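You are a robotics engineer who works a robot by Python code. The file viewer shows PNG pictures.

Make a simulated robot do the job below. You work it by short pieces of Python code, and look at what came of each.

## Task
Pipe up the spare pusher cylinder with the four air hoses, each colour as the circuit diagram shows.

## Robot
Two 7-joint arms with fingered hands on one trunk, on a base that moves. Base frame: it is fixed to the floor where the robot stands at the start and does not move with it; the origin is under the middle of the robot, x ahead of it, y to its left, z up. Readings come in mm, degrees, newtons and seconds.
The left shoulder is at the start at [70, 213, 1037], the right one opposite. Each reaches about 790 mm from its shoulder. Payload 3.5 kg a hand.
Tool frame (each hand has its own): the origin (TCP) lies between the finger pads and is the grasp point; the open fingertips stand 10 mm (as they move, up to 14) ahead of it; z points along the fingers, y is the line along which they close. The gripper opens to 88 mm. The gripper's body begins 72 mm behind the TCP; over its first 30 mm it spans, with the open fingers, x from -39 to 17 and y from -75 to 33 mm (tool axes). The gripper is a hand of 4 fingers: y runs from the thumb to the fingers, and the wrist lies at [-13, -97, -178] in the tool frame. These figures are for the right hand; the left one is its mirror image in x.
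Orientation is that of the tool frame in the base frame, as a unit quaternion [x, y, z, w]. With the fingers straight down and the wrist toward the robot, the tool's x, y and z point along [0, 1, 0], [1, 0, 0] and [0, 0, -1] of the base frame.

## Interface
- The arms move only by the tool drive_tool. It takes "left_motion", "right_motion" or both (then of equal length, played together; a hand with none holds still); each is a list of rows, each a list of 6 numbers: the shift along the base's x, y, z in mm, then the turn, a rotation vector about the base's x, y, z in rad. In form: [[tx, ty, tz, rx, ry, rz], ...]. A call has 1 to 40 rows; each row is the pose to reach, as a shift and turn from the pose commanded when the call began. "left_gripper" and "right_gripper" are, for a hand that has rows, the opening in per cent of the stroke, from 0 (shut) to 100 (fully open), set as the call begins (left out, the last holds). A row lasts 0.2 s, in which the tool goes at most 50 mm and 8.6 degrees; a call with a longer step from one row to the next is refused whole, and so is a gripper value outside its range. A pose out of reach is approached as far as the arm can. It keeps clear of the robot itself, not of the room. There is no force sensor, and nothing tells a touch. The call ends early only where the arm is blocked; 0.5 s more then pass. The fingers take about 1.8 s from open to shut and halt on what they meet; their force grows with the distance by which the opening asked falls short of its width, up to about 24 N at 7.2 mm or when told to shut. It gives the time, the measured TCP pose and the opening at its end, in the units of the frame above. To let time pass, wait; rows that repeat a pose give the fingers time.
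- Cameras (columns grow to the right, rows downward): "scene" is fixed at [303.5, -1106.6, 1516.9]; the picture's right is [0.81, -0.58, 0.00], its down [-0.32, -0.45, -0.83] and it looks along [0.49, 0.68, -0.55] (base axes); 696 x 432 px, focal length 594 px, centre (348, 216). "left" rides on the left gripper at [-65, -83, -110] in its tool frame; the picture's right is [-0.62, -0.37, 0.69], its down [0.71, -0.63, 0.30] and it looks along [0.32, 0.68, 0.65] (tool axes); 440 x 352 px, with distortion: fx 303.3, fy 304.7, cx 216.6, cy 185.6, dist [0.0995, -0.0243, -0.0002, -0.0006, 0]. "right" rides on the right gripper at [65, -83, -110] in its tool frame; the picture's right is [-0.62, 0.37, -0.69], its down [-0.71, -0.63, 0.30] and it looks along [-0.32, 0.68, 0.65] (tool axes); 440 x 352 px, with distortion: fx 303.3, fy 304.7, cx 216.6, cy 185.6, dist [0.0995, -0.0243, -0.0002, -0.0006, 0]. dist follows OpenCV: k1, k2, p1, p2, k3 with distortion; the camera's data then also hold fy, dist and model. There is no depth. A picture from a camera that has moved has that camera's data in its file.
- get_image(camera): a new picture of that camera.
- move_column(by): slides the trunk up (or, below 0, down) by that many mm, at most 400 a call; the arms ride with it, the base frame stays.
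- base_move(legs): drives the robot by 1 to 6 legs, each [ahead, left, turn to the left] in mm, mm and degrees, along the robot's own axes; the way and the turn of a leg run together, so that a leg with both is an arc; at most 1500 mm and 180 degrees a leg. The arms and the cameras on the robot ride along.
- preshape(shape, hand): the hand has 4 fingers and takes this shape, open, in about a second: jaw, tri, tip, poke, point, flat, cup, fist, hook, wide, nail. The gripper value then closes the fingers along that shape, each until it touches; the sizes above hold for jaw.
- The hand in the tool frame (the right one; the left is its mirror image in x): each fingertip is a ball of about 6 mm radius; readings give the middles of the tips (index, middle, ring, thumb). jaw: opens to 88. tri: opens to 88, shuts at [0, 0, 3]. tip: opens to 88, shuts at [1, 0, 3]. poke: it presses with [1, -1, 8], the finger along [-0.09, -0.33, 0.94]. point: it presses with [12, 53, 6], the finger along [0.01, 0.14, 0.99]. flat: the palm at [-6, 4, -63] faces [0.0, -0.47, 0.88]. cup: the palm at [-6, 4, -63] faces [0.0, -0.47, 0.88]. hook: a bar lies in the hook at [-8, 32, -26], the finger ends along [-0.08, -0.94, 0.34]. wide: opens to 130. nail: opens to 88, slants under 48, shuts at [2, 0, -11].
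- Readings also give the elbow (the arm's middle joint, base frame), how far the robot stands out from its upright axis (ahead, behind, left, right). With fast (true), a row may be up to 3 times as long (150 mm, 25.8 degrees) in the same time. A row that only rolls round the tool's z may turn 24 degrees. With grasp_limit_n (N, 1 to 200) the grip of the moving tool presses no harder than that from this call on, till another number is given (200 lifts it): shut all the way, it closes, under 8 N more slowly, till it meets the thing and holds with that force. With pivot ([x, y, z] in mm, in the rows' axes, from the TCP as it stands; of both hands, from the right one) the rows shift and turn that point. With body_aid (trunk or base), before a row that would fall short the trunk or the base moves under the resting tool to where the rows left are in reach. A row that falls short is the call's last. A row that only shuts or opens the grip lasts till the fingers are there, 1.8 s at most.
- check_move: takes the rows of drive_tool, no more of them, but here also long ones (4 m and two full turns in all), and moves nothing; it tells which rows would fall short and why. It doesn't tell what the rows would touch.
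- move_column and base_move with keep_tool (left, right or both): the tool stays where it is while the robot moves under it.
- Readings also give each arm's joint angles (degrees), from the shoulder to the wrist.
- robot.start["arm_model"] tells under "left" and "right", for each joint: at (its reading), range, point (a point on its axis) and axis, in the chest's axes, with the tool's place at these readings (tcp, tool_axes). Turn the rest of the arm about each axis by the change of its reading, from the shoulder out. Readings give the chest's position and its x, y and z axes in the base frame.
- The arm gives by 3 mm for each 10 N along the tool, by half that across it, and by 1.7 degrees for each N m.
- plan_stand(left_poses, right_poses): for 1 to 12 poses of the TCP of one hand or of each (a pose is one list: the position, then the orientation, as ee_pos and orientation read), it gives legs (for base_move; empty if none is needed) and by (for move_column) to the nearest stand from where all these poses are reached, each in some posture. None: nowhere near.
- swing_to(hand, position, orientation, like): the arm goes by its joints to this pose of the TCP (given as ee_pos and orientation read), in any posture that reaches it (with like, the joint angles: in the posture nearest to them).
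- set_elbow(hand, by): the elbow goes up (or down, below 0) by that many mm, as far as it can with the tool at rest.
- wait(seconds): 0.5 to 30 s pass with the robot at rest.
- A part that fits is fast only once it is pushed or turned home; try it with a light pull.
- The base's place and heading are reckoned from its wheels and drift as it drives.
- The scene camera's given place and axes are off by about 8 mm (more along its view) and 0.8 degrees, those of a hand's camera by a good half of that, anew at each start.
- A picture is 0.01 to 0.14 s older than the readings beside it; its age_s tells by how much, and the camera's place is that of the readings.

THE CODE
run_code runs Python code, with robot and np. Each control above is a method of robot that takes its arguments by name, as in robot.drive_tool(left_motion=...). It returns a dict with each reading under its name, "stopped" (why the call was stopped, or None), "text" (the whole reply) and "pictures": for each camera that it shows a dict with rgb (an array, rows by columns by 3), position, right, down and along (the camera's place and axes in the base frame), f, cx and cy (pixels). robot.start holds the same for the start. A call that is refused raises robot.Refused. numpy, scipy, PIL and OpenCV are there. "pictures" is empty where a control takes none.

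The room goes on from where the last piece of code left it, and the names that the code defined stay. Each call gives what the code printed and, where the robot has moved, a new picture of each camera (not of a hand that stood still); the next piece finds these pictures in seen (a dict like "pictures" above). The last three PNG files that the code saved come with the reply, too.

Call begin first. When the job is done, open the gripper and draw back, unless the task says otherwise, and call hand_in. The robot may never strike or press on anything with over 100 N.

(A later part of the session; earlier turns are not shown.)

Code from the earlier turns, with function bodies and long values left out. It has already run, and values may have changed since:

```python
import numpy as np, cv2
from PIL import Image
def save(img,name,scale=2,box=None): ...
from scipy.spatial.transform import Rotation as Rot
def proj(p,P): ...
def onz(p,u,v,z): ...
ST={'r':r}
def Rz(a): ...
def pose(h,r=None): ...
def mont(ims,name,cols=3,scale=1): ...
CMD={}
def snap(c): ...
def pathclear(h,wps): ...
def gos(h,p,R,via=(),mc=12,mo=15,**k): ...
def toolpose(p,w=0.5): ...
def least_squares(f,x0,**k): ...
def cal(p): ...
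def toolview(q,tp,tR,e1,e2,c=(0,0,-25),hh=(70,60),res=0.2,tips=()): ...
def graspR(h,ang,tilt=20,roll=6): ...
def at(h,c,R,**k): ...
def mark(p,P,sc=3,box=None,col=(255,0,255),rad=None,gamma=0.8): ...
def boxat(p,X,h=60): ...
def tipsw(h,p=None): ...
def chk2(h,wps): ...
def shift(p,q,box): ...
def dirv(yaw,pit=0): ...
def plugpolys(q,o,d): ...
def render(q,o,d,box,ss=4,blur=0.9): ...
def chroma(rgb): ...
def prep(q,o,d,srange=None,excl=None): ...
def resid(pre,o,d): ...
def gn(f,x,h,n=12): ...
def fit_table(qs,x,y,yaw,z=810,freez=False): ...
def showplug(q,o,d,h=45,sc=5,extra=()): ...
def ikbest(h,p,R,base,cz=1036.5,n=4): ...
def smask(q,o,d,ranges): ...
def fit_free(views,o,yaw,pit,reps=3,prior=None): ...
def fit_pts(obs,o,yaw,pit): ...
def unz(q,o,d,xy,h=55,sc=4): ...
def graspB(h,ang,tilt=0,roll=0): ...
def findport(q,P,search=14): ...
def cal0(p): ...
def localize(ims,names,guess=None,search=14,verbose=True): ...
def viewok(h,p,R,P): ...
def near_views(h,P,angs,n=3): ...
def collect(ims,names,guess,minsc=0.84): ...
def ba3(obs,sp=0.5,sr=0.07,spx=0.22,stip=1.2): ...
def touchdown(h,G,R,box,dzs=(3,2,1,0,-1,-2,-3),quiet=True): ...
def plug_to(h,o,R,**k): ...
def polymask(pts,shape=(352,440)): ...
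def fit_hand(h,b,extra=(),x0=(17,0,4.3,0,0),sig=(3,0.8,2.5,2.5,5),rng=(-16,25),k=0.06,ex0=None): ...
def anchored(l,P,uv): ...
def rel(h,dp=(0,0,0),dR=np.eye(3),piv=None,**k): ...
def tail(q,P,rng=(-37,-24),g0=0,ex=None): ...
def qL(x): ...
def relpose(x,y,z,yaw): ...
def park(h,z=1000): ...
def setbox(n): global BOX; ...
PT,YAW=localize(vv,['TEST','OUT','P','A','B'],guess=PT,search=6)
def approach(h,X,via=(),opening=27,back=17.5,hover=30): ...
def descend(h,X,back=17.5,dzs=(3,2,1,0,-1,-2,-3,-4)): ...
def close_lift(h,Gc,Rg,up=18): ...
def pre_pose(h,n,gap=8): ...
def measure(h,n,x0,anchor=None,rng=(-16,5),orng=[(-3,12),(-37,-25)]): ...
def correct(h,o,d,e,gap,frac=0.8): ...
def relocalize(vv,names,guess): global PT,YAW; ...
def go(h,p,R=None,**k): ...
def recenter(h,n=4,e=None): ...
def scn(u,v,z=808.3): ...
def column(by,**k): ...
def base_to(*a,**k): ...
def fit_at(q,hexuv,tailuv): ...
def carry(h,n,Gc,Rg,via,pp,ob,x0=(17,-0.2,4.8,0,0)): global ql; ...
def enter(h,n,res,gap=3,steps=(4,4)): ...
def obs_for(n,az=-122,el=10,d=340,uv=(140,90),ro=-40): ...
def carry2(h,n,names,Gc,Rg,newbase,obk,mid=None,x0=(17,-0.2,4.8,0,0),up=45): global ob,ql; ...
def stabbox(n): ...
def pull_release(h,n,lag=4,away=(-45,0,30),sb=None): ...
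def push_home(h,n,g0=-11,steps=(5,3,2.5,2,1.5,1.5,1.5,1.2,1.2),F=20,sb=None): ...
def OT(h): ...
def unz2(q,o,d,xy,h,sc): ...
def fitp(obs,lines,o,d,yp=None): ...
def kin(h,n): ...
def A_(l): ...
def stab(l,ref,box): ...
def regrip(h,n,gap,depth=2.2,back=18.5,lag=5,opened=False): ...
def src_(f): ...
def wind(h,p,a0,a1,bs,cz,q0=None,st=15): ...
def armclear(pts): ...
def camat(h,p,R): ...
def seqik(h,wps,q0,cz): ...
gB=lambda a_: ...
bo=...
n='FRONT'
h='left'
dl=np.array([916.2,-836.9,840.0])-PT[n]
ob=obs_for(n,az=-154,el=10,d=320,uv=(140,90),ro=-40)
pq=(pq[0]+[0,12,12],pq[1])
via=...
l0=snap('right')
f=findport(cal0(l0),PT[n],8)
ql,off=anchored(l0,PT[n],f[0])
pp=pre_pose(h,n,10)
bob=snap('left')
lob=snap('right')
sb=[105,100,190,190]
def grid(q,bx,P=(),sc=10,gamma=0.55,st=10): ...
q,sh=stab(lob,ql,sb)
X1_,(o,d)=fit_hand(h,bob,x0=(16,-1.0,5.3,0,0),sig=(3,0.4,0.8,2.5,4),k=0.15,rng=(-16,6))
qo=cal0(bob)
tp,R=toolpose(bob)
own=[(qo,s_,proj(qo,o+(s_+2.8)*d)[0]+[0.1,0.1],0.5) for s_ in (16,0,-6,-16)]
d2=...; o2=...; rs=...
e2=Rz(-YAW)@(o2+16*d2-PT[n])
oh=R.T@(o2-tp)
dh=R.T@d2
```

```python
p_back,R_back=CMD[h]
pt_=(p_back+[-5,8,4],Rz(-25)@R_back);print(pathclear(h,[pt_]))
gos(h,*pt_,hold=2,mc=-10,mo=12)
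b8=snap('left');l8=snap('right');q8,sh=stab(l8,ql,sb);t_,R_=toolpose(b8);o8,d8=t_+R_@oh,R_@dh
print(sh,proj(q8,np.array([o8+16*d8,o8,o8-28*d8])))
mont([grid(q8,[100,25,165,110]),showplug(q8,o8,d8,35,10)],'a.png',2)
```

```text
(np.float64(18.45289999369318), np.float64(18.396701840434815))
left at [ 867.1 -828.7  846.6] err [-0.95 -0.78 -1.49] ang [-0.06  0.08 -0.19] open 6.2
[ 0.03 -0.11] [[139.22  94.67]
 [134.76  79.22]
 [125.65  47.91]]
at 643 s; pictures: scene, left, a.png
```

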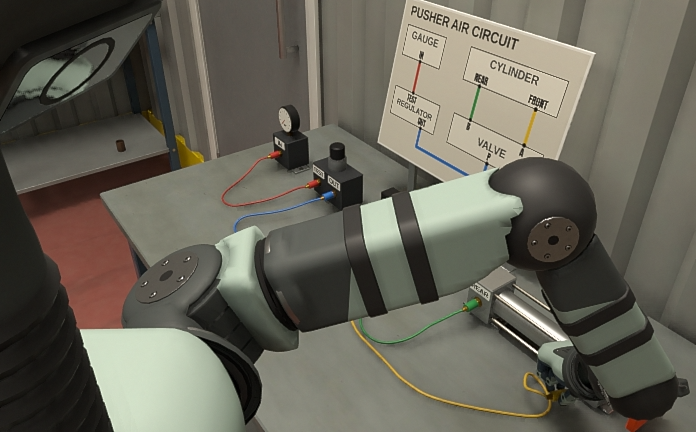

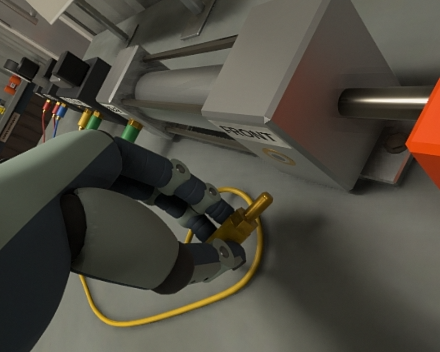

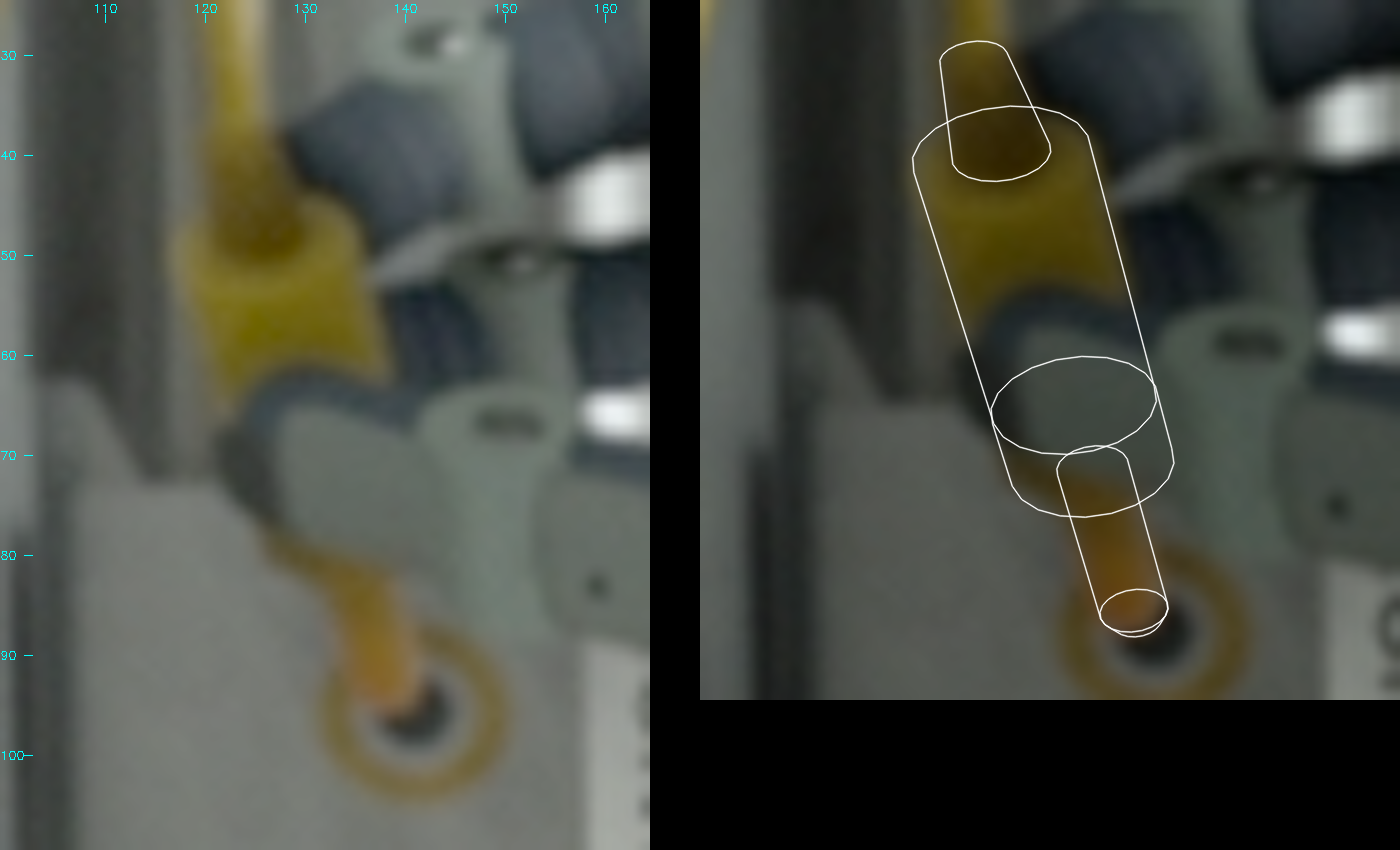

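```python
qo8=cal0(b8);tp,R=toolpose(b8)
own=[(qo8,s_,proj(qo8,o8+s_*d8)[0],0.4) for s_ in (16,0,-6,-16)]
o9,d9,rs=fitp(own+[(q8,-28,np.array([125.6,47.9]),0.5),(q8,16,np.array([138.1,94.2]),0.4)],[],o8,d8)
oh=R.T@(o9-tp);dh=R.T@d9;print(rs,oh,dh)
f=findport(qo8,PT[n],6);print('own port',f and onz(qo8,*f[0],840.0))
def aligned(h,n,gap,ref):
    a=dirv(YAW);d_=ref@dh;ax=np.cross(d_,a);Rn=Rot.from_rotvec(ax/np.linalg.norm(ax)*np.arcsin(np.linalg.norm(ax))).as_matrix()@ref
    return PT[n]-a*gap-Rn@(oh+16*dh),Rn
pa=aligned(h,n,5,R_back);go(h,*pa,via=[(pa[0]+[-6,0,0],Rz(-6)@pa[1])],step=10,hold=2)
o3,d3,e3,b=kin(h,n);l=snap('right');q,sh=stab(l,ql,sb)
print(sh,'model tail',proj(q,o3-28*d3),'ideal tail',proj(q,PT[n]-dirv(YAW)*49))
mont([grid(q,[100,35,165,110],[PT[n],PT[n]-dirv(YAW)*49]),showplug(q,PT[n]-dirv(YAW)*21,dirv(YAW),35,10)],'a.png',2)
```

```text
[ 0.44 -0.15  0.23 -0.07  0.09  0.04 -0.22  0.27  0.03 -0.46  0.55 -0.41] [-17.2   -1.58   6.05] [-1.   -0.03  0.01]
own port [ 916.56 -837.15  840.  ]
left at [ 877.9 -835.9  845.2] err [-0.02  0.39 -0.8 ] ang [ 0.01 -0.11 -0.08] open 6.7
by reading [-5.86 -0.81 -0.96] by command [-5. -0.  0.] yaw -0.05414653279151685 pitch 0.08767176939022182
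[-0.23 -0.65] model tail [[126.89  69.12]] ideal tail [[128.39  68.79]]
at 644 s; pictures: scene, left, a.png
```

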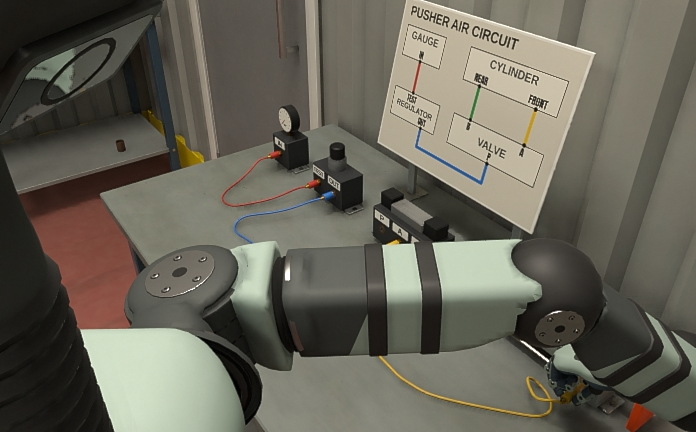

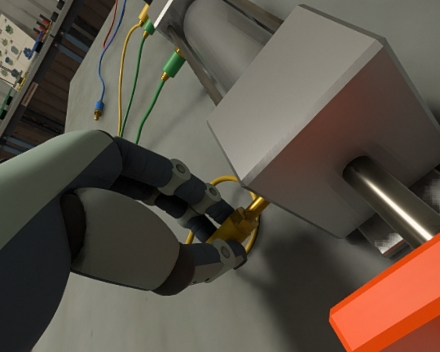

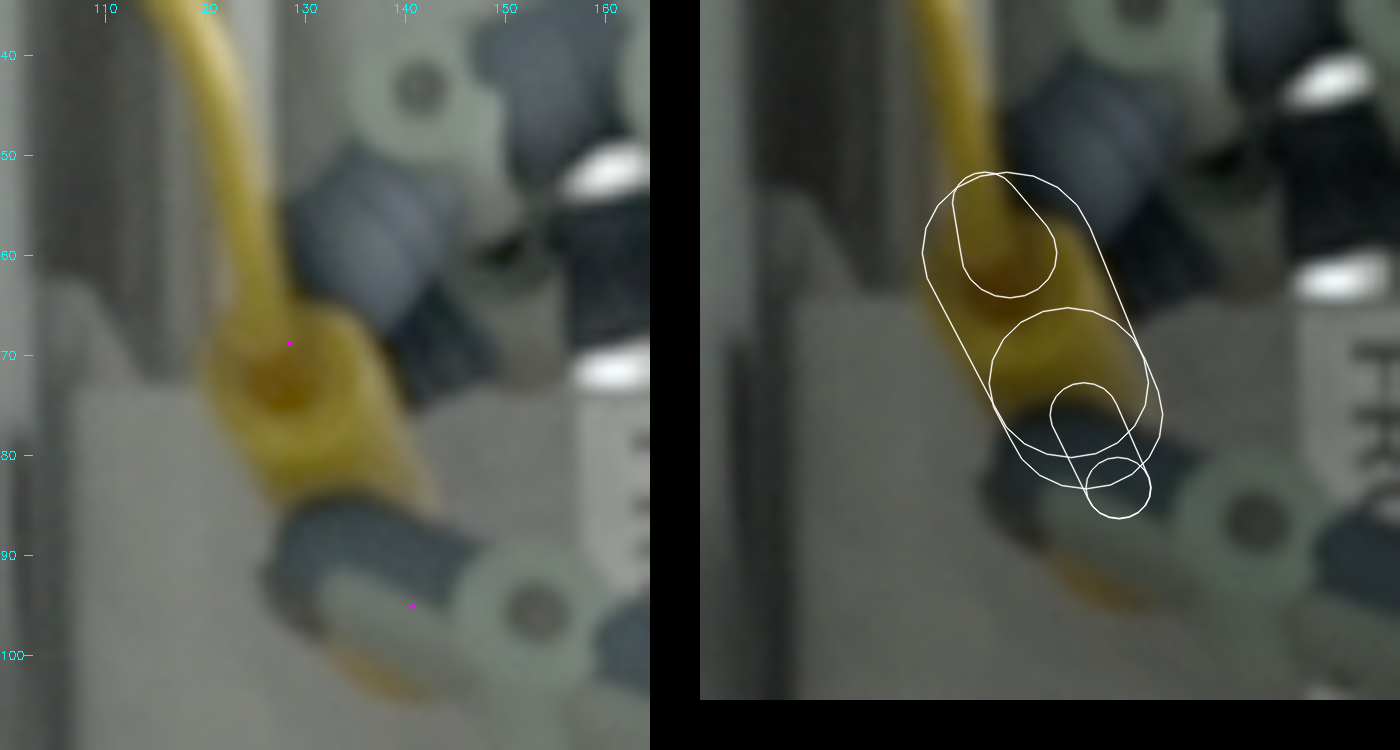

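```python
sb=[108,135,192,195]
print([stab(x,ql,sb)[1] for x in (lob,l8,l)])
a=dirv(YAW)
rel(h,a*2.5+[0,1.5,0.7],step=3,hold=2)
o3,d3,e3,b=kin(h,n);l=snap('right');q,sh=stab(l,ql,sb)
print(sh,'model tail',proj(q,o3-28*d3),'ideal tail',proj(q,PT[n]-a*46.5))
mont([grid(q,[100,35,165,110],[PT[n],PT[n]-a*46.5]),showplug(q,PT[n]-a*18.5,a,35,10)],'a.png',2)
```

```text
[array([-0.2 , -0.62]), array([ 0.04, -0.21]), array([-0.07, -0.24])]
left at [ 880.3 -835.6  847.5] err [-0.12 -0.8   0.8 ] ang [ 0.01  0.01 -0.19] open 5.8
by reading [-3.22  0.15  0.78] by command [-2.5  1.5  0.7] yaw -0.1712010331634979 pitch 0.08039075141724768
[ 0.09 -0.28] model tail [[130.11  69.97]] ideal tail [[129.45  70.75]]
at 645 s; pictures: scene, a.png
```

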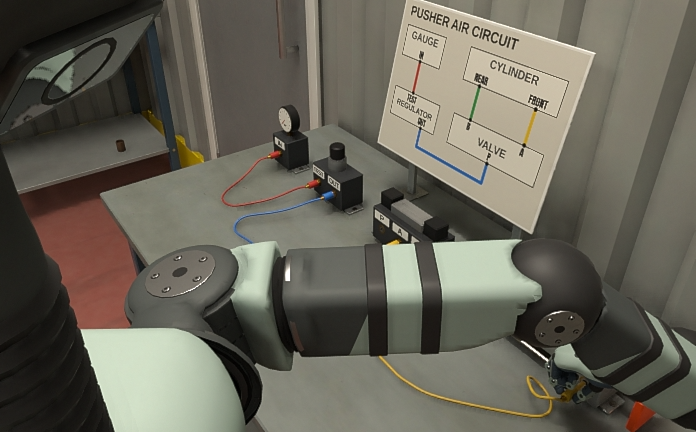

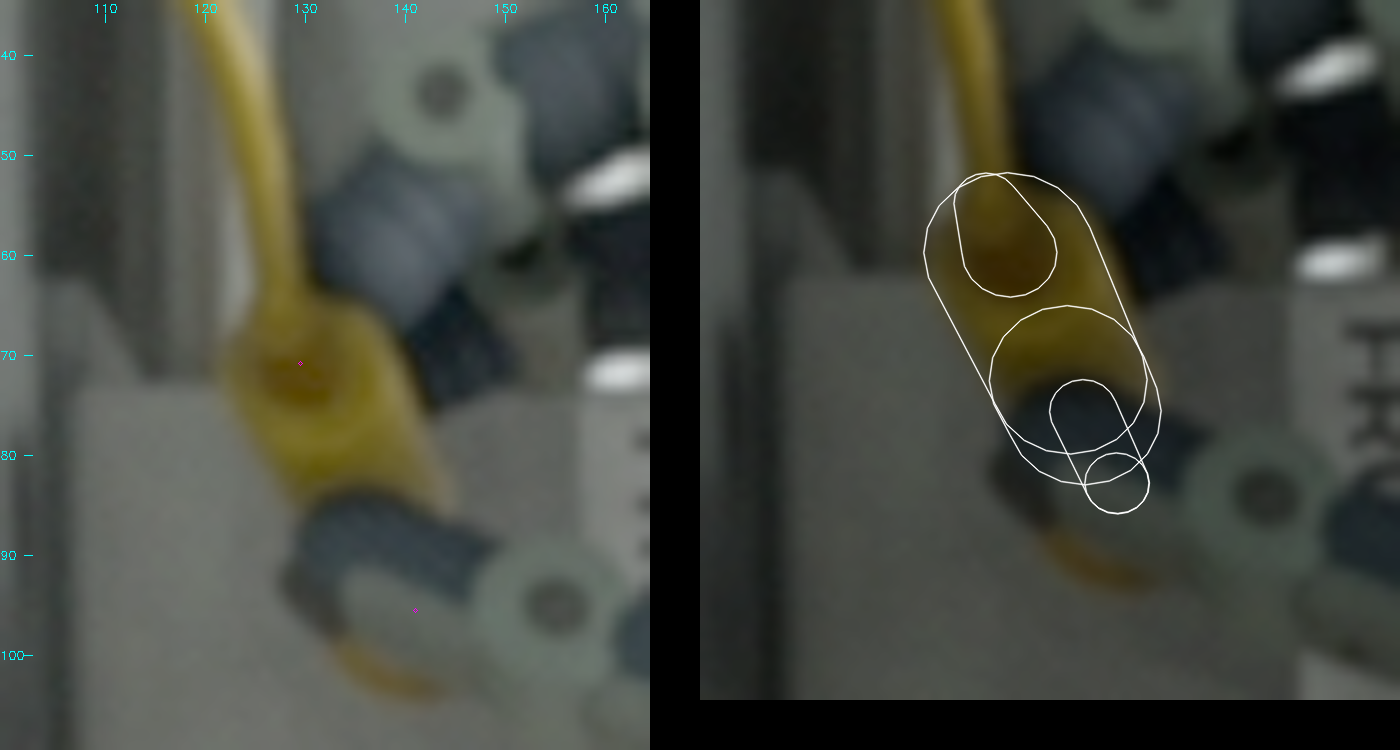

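```python
L=[l];Bs=[b]
for dp in (a*3.5+[0,0.3,-0.2],a*3.5,a*3):
    rel(h,dp,step=2,hold=1);L.append(snap('right'));Bs.append(snap(h));print(ST['r'][h+'_fingertips'],ST['r'][h+'_opening'])
ims=[]
for x,g in zip(L,(-18.5,-15,-11.5,-8.5)):
    q,sh=stab(x,ql,sb);print(sh);ims.append(showplug(q,PT[n]+a*g,a,35,6))
mont(ims+[mark(x,[],4,bo,gamma=0.65) for x in Bs],'a.png',4)
```

```text
left at [ 884.9 -834.6  846. ] err [ 0.98 -0.09 -0.5 ] ang [ 0.01 -0.11 -0.19] open 5.6
[[-7.3, 9.1, 4.1], [6.2, 10.2, 3.8], [22.5, -4.2, -54.2], [-1.8, -11.4, 3.4]] 5.6
left at [ 887.4 -833.7  846.3] err [-0.02  0.82 -0.2 ] ang [ 0.01  0.01 -0.19] open 6.0
[[-7.3, 9.1, 4.1], [6.2, 10.2, 3.8], [22.5, -4.2, -54.2], [-1.0, -12.3, 3.1]] 6.0
left at [ 889.4 -833.2  845.6] err [-1.02  1.33 -0.9 ] ang [ 0.01  0.23 -0.06] open 6.3
[[-6.7, 8.3, 3.5], [6.2, 10.2, 3.8], [22.5, -4.2, -54.2], [-1.0, -12.3, 3.1]] 6.3
[ 0.09 -0.28]
[ 0.08 -0.43]
[ 0.05 -0.52]
[-0.06 -0.64]
at 647 s; pictures: scene, left, a.png
```

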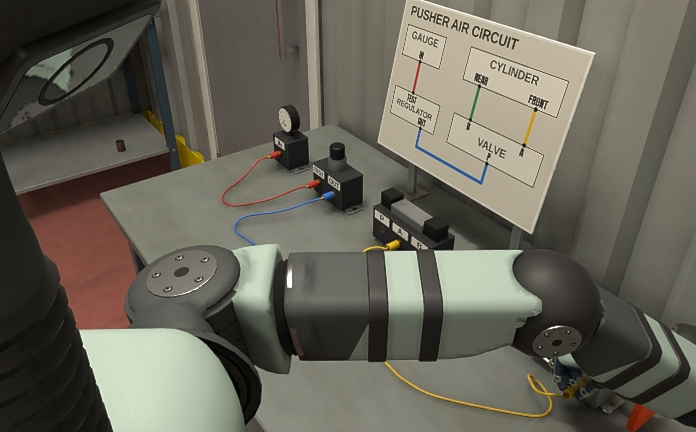

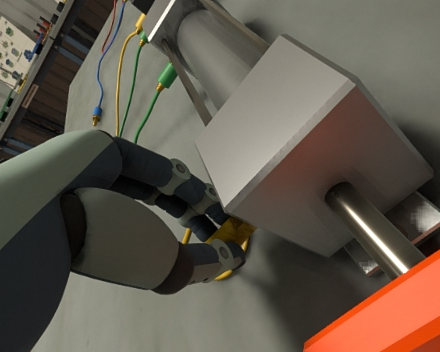

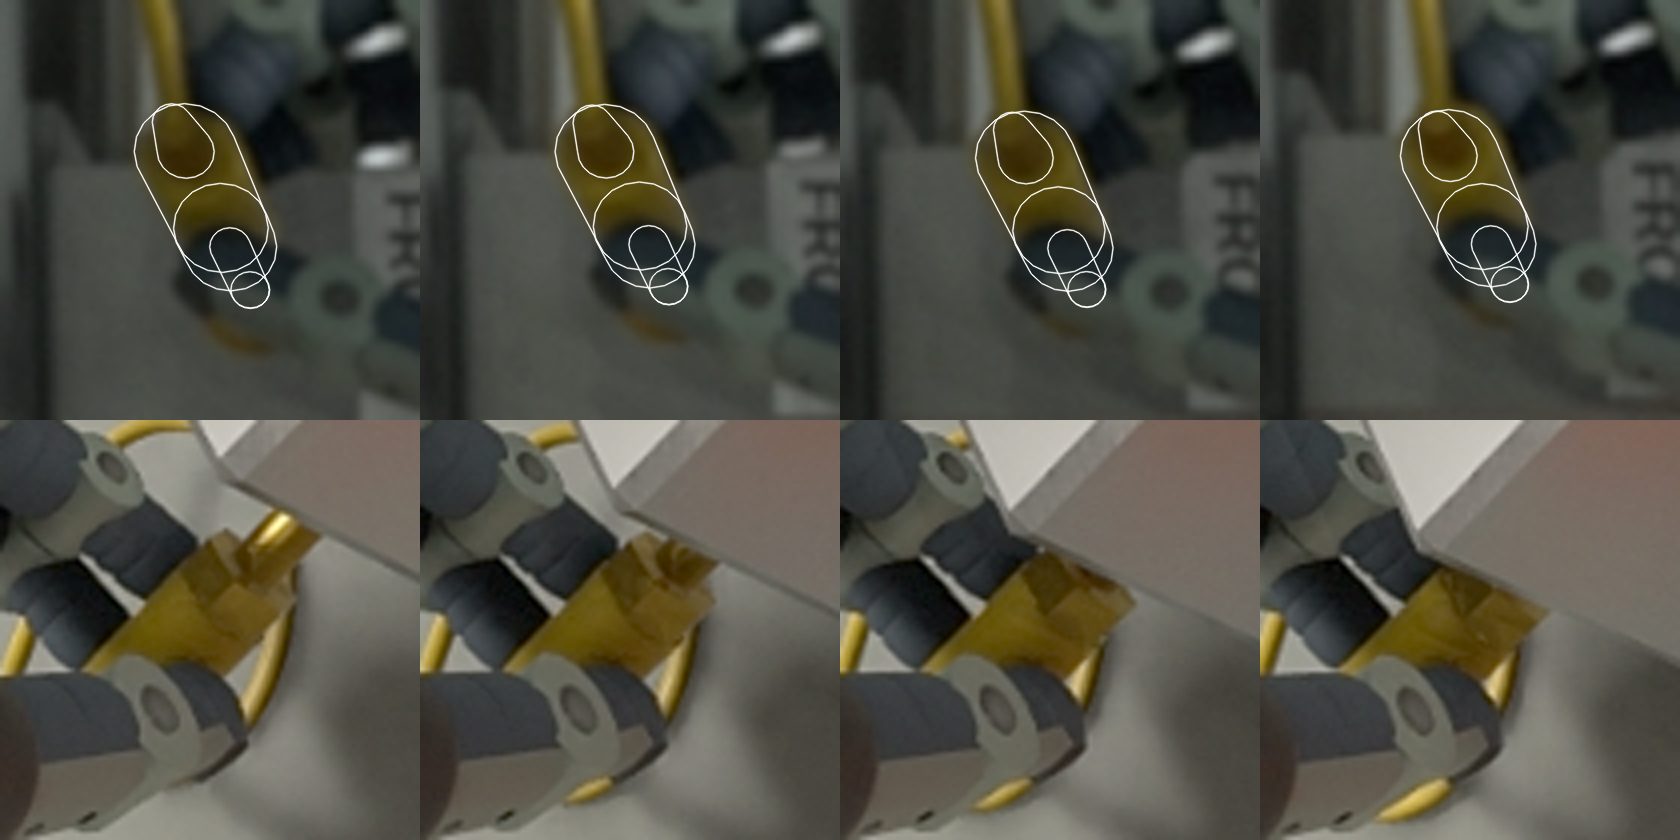

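```python
def pushv(h,steps,F,box,stop=7.5):
    o_='right' if h=='left' else 'left';a=dirv(YAW);rel(h,[0,0,0],grip=0,grasp_limit_n=F,hold=0,quiet=True)
    L=[snap(o_)];Bs=[snap(h)];t=np.zeros(2);x0=pose(h)[0][0]
    for dx in steps:
        rel(h,a*dx,step=2.5,hold=1,quiet=True);L.append(snap(o_));Bs.append(snap(h))
        s_=shift(L[-2],L[-1],np.array(box))-shift(L[-2],L[-1],np.array(sb));t+=s_;lag=(CMD[h][0]-pose(h)[0])@a
        print('step',dx,'tail moved px',s_.round(2),'sum',t.round(2),'hand',pose(h)[0],'lag',round(lag,1),ST['r'][h+'_opening'],ST['r'][h+'_fingertips'][:2])
        if lag>stop or ST['r'][h+'_opening']<3.5: break
    return L,Bs
rel(h,[0,-0.5,0],quiet=True)
L,Bs=pushv(h,(2.5,2.5,2),12,[120,64,142,84])
mont([showplug(stab(x,ql,sb)[0],PT[n]-a*3,a,35,6) for x in L]+[mark(x,[],4,bo,gamma=0.65) for x in Bs],'a.png',4)
```

```text
step 2.5 tail moved px [0.86 1.77] sum [0.86 1.77] hand [ 891.4 -836.   847.5] lag 1.5 7.1 [[-6.7, 8.3, 3.5], [7.7, 10.0, 2.5]]
step 2.5 tail moved px [-0.38  1.1 ] sum [0.49 2.86] hand [ 893.5 -836.   845.9] lag 1.9 7.1 [[-6.7, 8.3, 3.5], [7.7, 10.0, 2.5]]
step 2 tail moved px [0.39 0.05] sum [0.88 2.91] hand [ 894.4 -836.   846. ] lag 3.0 7.1 [[-6.7, 8.3, 3.5], [7.7, 10.0, 2.5]]
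at 650 s; pictures: scene, left, a.png
```

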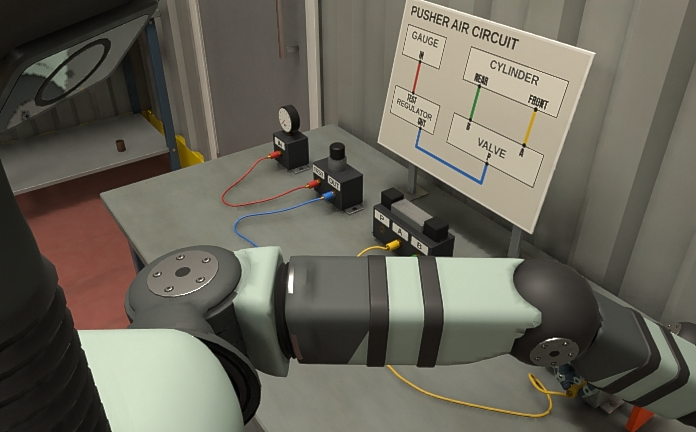

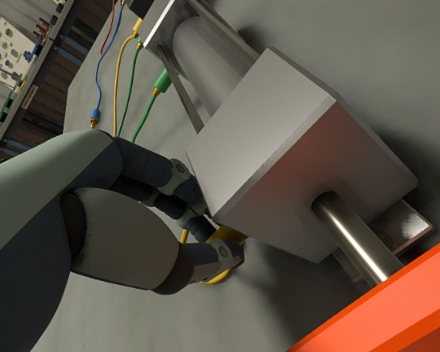

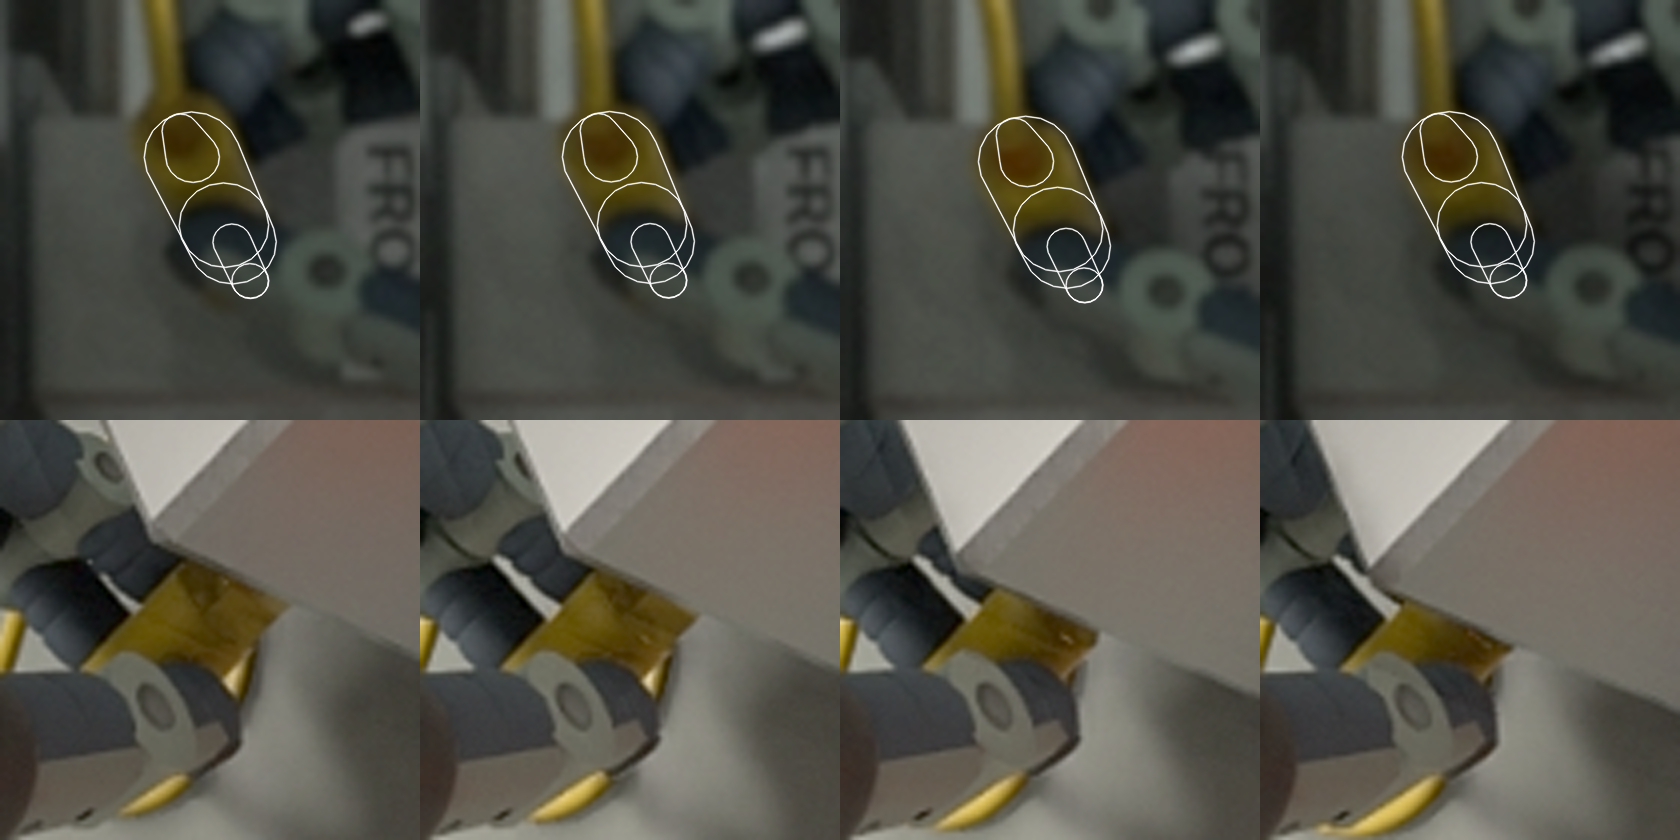

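```python
rel(h,-a*3,step=2.5,hold=0,grip=0,grasp_limit_n=5,quiet=True);rel(h,[0,0,0],grip=26,hold=3,quiet=True)
i0=snap('right');j0=snap(h)
Ri=graspB(h,YAW,2,3);ot_=np.array([-18.5,-1.2,2.4])
go(h,PT[n]+a*(-4.2)-Ri@ot_,Ri,step=4,astep=4,hold=2,check=False);i1=snap('right');j1=snap(h)
mont([showplug(stab(x,ql,sb)[0],PT[n]-a*4,a,35,6) for x in (i0,i1)]+[mark(x,[],4,bo,gamma=0.65) for x in (j0,j1)],'a.png',4)
```

```text
left at [ 892.4 -836.7  841.2] err [-1.03 -0.98 -0.61] ang [ 0.1   0.29 -0.11] open 23.4
at 653 s; pictures: scene, left, a.png
```

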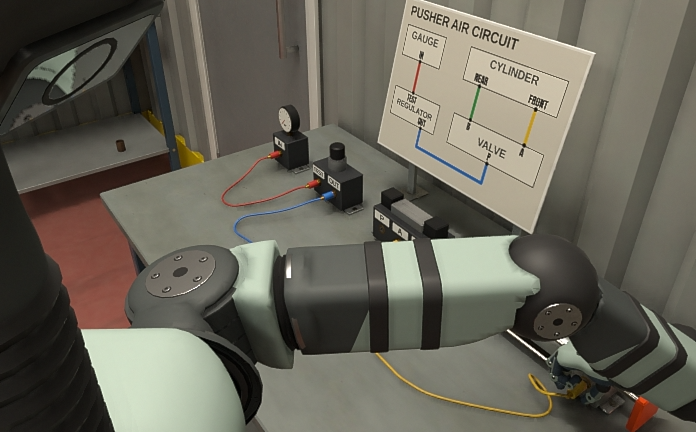

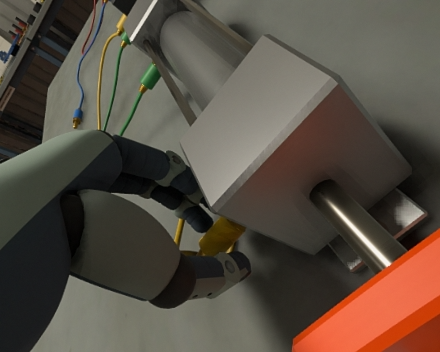

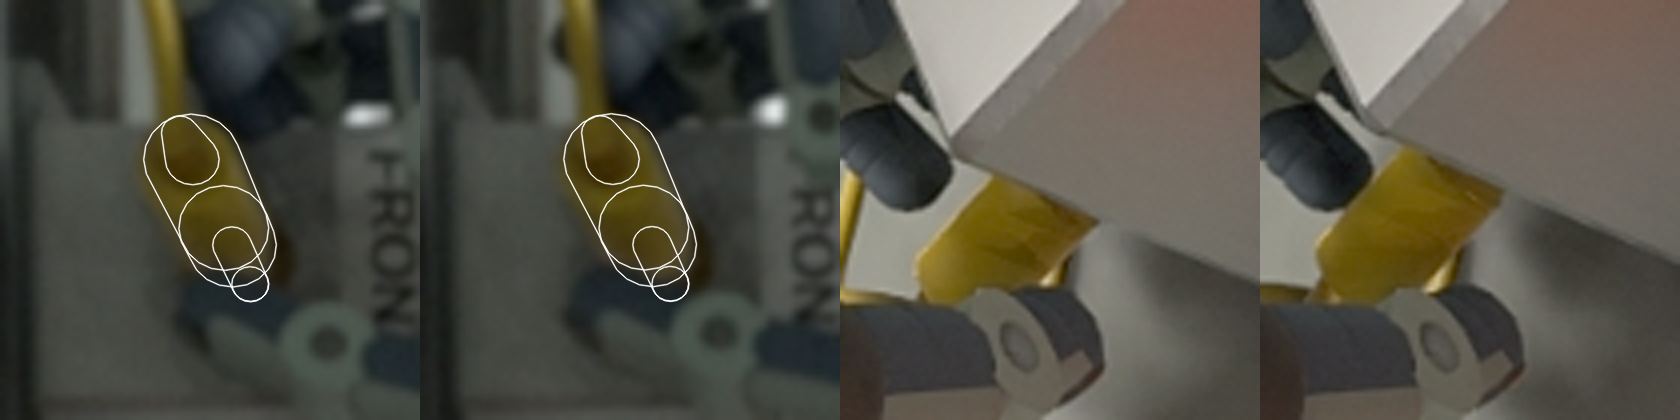

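```python
rel(h,[0,0,0],grip=0,grasp_limit_n=6,hold=2);print(ST['r'][h+'_fingertips'])
L,Bs=pushv(h,(3,2.5,2,1.5,1.5),20,[121,67,143,87],stop=6.5)
mont([showplug(stab(x,ql,sb)[0],PT[n],a,35,4) for x in L]+[mark(x,[],3,[190,185,283,278],gamma=0.65) for x in Bs],'a.png',len(L))
```

```text
left at [ 893.2 -835.6  841.7] err [-0.23  0.12 -0.11] ang [ 0.1   0.29 -0.11] open 7.6
[[-7.5, 10.0, 3.9], [7.7, 8.9, 3.0], [21.1, -5.4, -51.5], [-0.8, -13.2, 2.8]]
step 3 tail moved px [0.04 0.77] sum [0.04 0.77] hand [ 895.1 -834.9  841.2] lag 1.3 6.4 [[-5.5, 8.6, 3.8], [9.2, 8.0, 3.1]]
step 2.5 tail moved px [-0.61  0.47] sum [-0.57  1.23] hand [ 896.1 -836.1  841.2] lag 2.8 6.4 [[-5.5, 8.6, 3.8], [9.2, 8.0, 3.1]]
step 2 tail moved px [-0.94 -0.09] sum [-1.51  1.14] hand [ 896.4 -835.   840.5] lag 4.5 6.4 [[-6.5, 7.7, 3.7], [9.4, 9.0, 3.9]]
step 1.5 tail moved px [1.1 0.7] sum [-0.41  1.84] hand [ 897.6 -835.6  841. ] lag 4.8 6.4 [[-6.5, 9.0, 3.8], [9.4, 9.0, 3.9]]
step 1.5 tail moved px [-0.23  0.42] sum [-0.64  2.26] hand [ 898.1 -835.7  840.9] lag 5.8 6.4 [[-6.5, 9.0, 3.8], [9.4, 9.0, 3.9]]
at 659 s; pictures: scene, left, a.png
```

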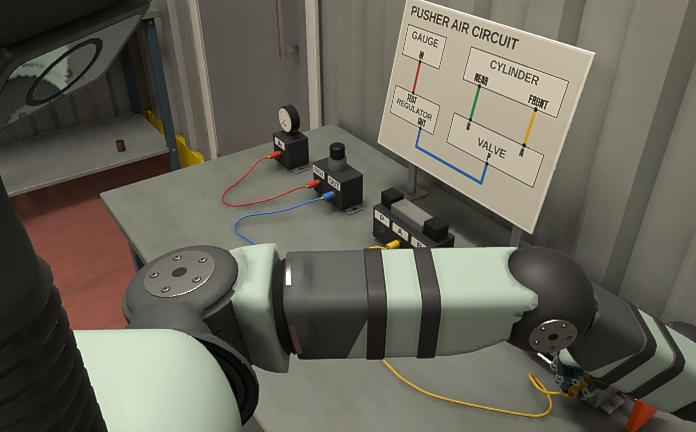

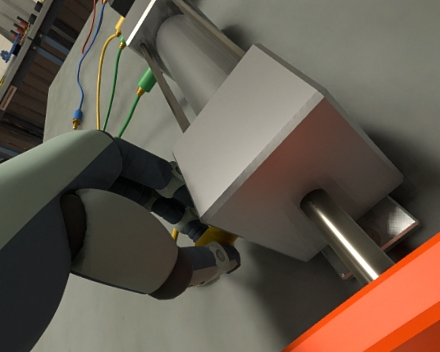

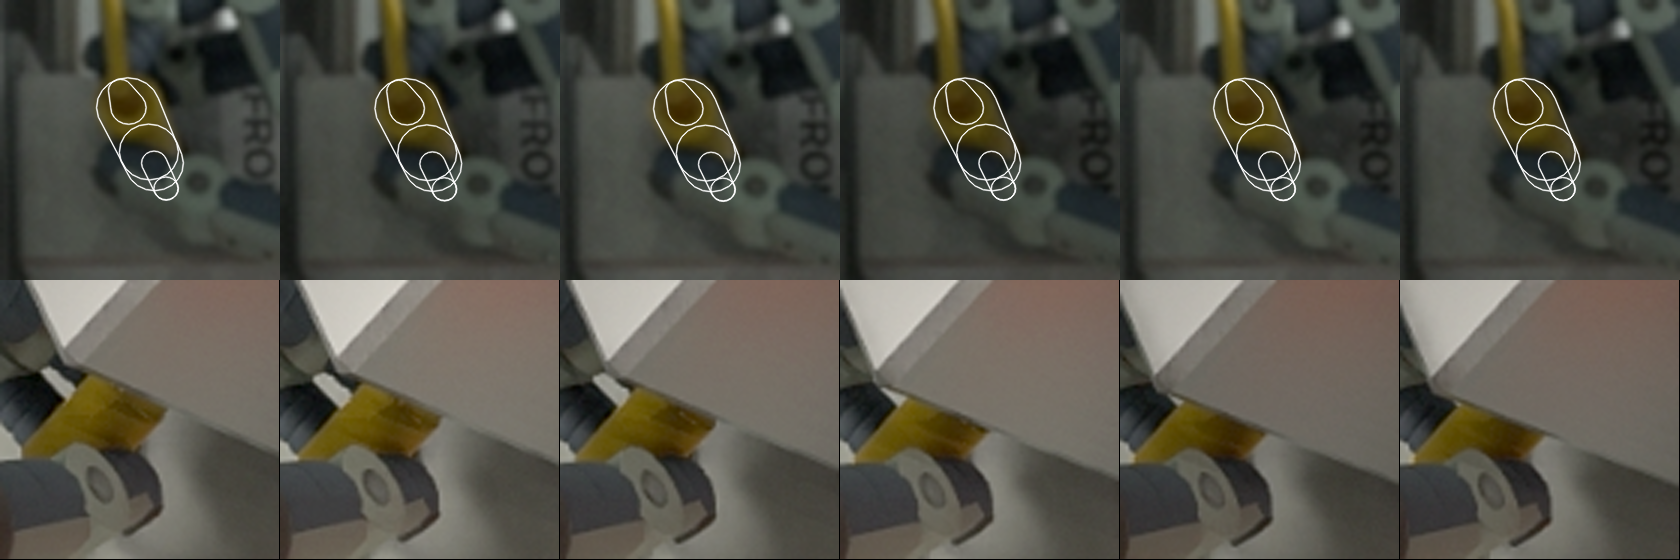

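```python
L,Bs=pushv(h,(1.3,1.2),20,[121,67,143,87],stop=7.3)
mont([showplug(stab(x,ql,sb)[0],PT[n],a,30,8) for x in L]+[mark(x,[],5,[190,185,283,278],gamma=0.65) for x in Bs],'a.png',len(L))
```

```text
step 1.3 tail moved px [0.6 1.5] sum [0.6 1.5] hand [ 900.7 -834.7  839.4] lag 4.5 6.4 [[-6.5, 9.0, 3.8], [9.4, 9.0, 3.9]]
step 1.2 tail moved px [0.47 0.76] sum [1.06 2.26] hand [ 901.7 -835.1  839.6] lag 4.7 6.4 [[-6.5, 9.0, 3.8], [9.4, 9.0, 3.9]]
at 661 s; pictures: scene, left, a.png
```

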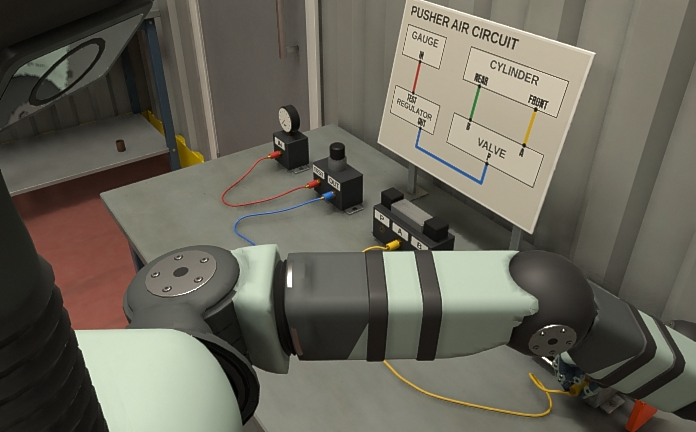

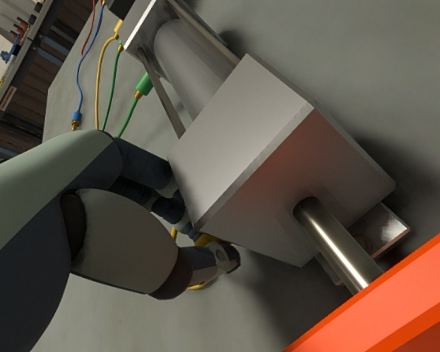

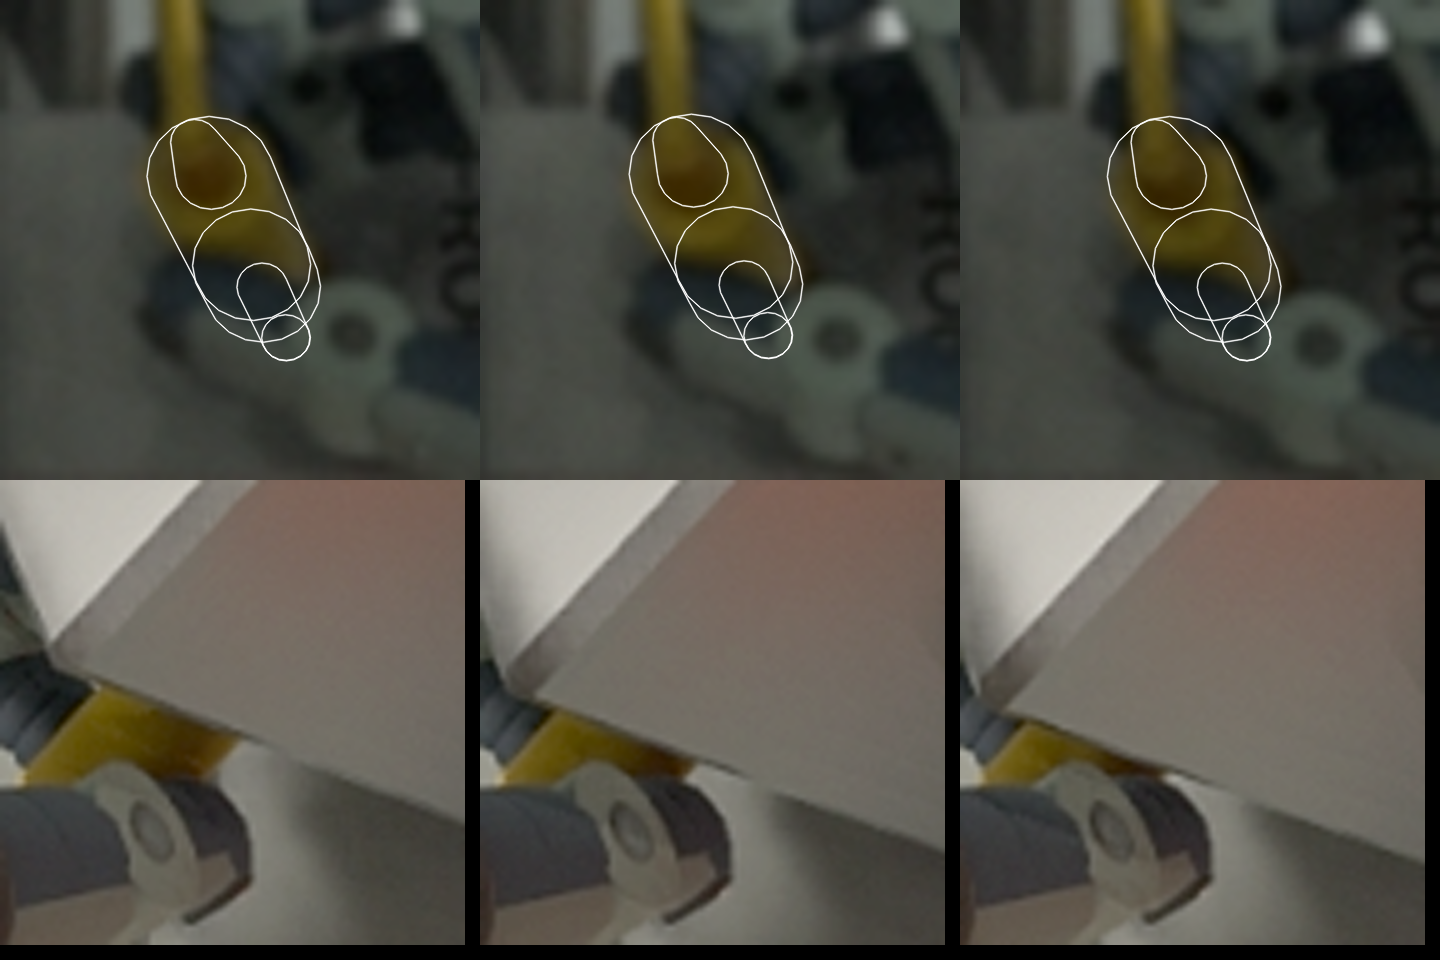

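```python
L,Bs=pushv(h,(1.3,),20,[121,67,143,87],stop=7.3)
rel(h,-a*5,step=2,hold=1,grip=0,grasp_limit_n=7,quiet=True);p0_=snap('right');print('relaxed',pose(h)[0],(CMD[h][0]-pose(h)[0])@a)
rel(h,-a*4.5,step=1.3,hold=2,quiet=True);p1_=snap('right');print('pulled',pose(h)[0],(CMD[h][0]-pose(h)[0])@a,ST['r'][h+'_opening'],shift(p0_,p1_,np.array([121,69,143,89]))-shift(p0_,p1_,np.array(sb)))
rel(h,a*1.5,grip=26,hold=4,quiet=True)
rel(h,-a*6+[0,0,22],step=8,quiet=True);rel(h,[-40,10,30],step=20,hold=1,quiet=True);p2_=snap('right');j2=snap(h)
mont([showplug(stab(x,ql,sb)[0],PT[n],a,30,7) for x in (p0_,p1_,p2_)]+[mark(j2,[],5,boxat(cal0(j2),PT[n]-a*15,42),gamma=0.65)],'a.png',4)
```

```text
step 1.3 tail moved px [-0.09  0.18] sum [-0.09  0.18] hand [ 902.  -835.   839.5] lag 5.7 6.4 [[-6.5, 9.0, 3.8], [9.4, 9.0, 3.9]]
relaxed [ 900.  -835.6  841.2] 2.7314001843021782
pulled [ 898.6 -835.7  839.5] -0.36891129633585495 6.9 [-0.07 -0.78]
at 668 s; pictures: scene, left, a.png
```

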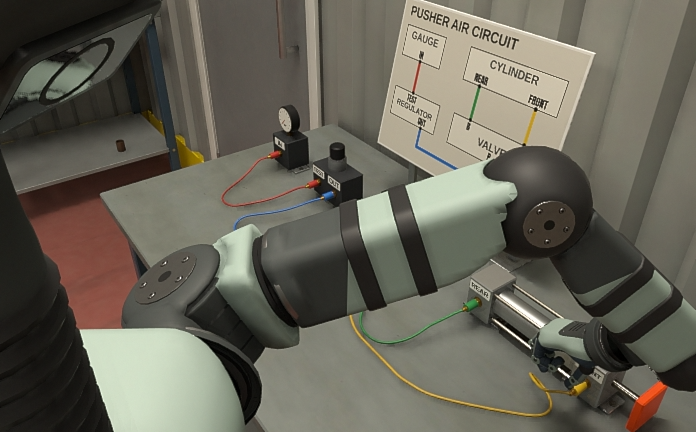

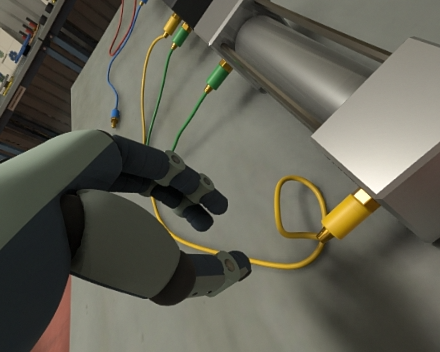

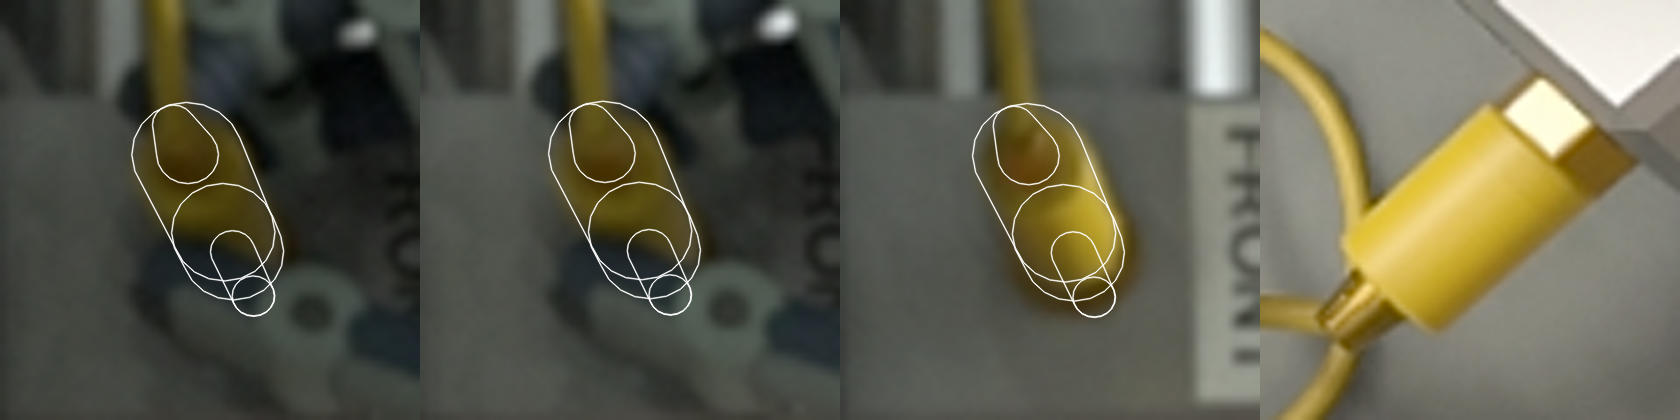

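```python
gos('right',np.array([600,-1060,1010.]),via[0][1],via=[(ob[0]+[-70,-10,30],ob[1])],mc=30,mo=15,step=40,astep=8,quiet=True)
gos('left',np.array([790,-800,930.]),graspB('left',-40,10),step=35,astep=8,hold=1);v1=snap('left')
gos('left',np.array([740,-700,930.]),graspB('left',-85,0),step=35,astep=8,hold=1);v2=snap('left');r3=snap('right')
mont([v1['rgb'],v2['rgb']],'a.png',2,2)
```

```text
left at [ 790.  -799.5  929.2] err [ 0.   0.5 -0.8] ang [ 0.17  0.17 -0.14] open 22.9
NOT MOVED: left hand would fall short: row 5, 6, 7 (row 5: joint 4 at its end (1 is at the shoulder); short by 14.0 mm and 6.0 degrees; the last pose is in reach with the trunk moved by 50.0 mm; with body_aid the robot looks for a place from which the rows are in reach)
left fingertips at the last pose, as now bent (base frame): [[757.0, -706.0, 927.0], [756.0, -692.0, 927.0], [731.0, -680.0, 977.0], [721.0, -702.0, 927.0]]
Traceback (most recent call last):
  File "code163", line 4, in <module>
    gos('left',np.array([740,-700,930.]),graspB('left',-85,0),step=35,astep=8,hold=1);v2=snap('left');r3=snap('right')
    ~~~^^^^^^^^^^^^^^^^^^^^^^^^^^^^^^^^^^^^^^^^^^^^^^^^^^^^^^^^^^^^^^^^^^^^^^^^^^^^^^
  File "code20", line 11, in gos
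    return go(h,p,R,via=via,**k)
  File "code76", line 5, in go
    r=_go(h,p,R,**k)
  File "code13", line 12, in go
    print('NOT MOVED:',c[:600]);raise RuntimeError('reach')
                                ^^^^^^^^^^^^^^^^^^^^^^^^^^^
RuntimeError: reach
at 671 s; pictures: scene, right, left
```

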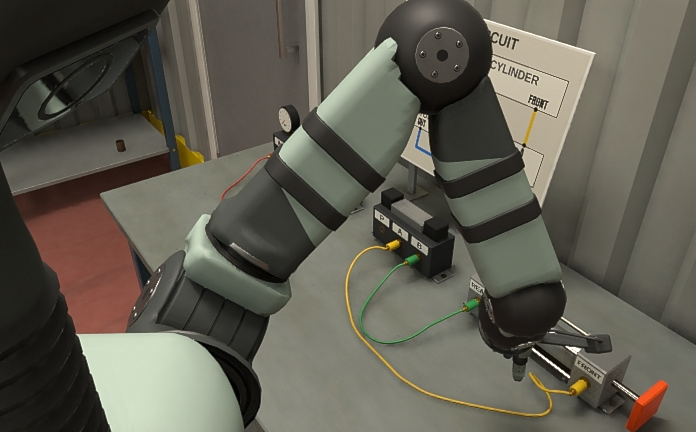

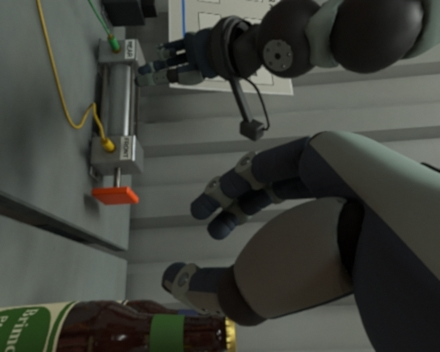

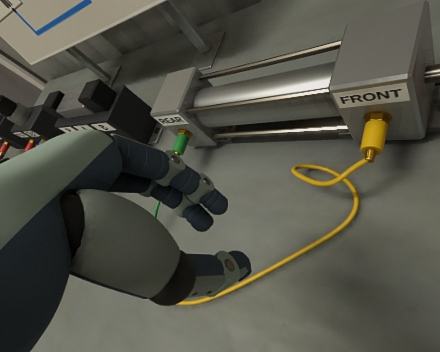

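```python
q=cal0(v1)
for uv in [(200,298),(250,280),(300,253),(345,222),(357,195)]: print(onz(q,*uv,803.5))
sc_=snap('scene');P_=[onz(sc_,*uv,803.5) for uv in [(347,285),(352,320),(372,348),(403,378),(440,398),(490,409),(540,415)]];print(np.round(P_))
base_to(130,-800,-34)
gos('left',np.array([745,-735,870.]),graspB('left',-55,0,5),step=35,astep=8,hold=1);v2=snap('left');save(v2['rgb'],'a.png',2)
```

```text
[ 746.99 -699.59  803.5 ]
[ 777.47 -748.53  803.5 ]
[ 811.21 -788.31  803.5 ]
[ 843.86 -818.58  803.5 ]
[ 868.1  -823.23  803.5 ]
[[ 793. -423.  804.]
 [ 746. -503.  804.]
 [ 735. -575.  804.]
 [ 735. -652.  803.]
 [ 755. -713.  804.]
 [ 801. -770.  804.]
 [ 851. -820.  804.]]
right cmd-vs-read [-2.43  0.05  2.  ] [0.09 0.02 0.04]
left cmd-vs-read [-1.19  2.55 -0.3 ] [0.02 0.1  0.26]
base [127.9, -805.2, -34.3] [472.0, 265.0, 404.0, 467.0]
left at [ 746.6 -732.6  868.3] err [ 1.6  2.4 -1.7] ang [ 0.03 -0.01  0.18] open 22.9
at 675 s; pictures: scene, right, left, a.png
```

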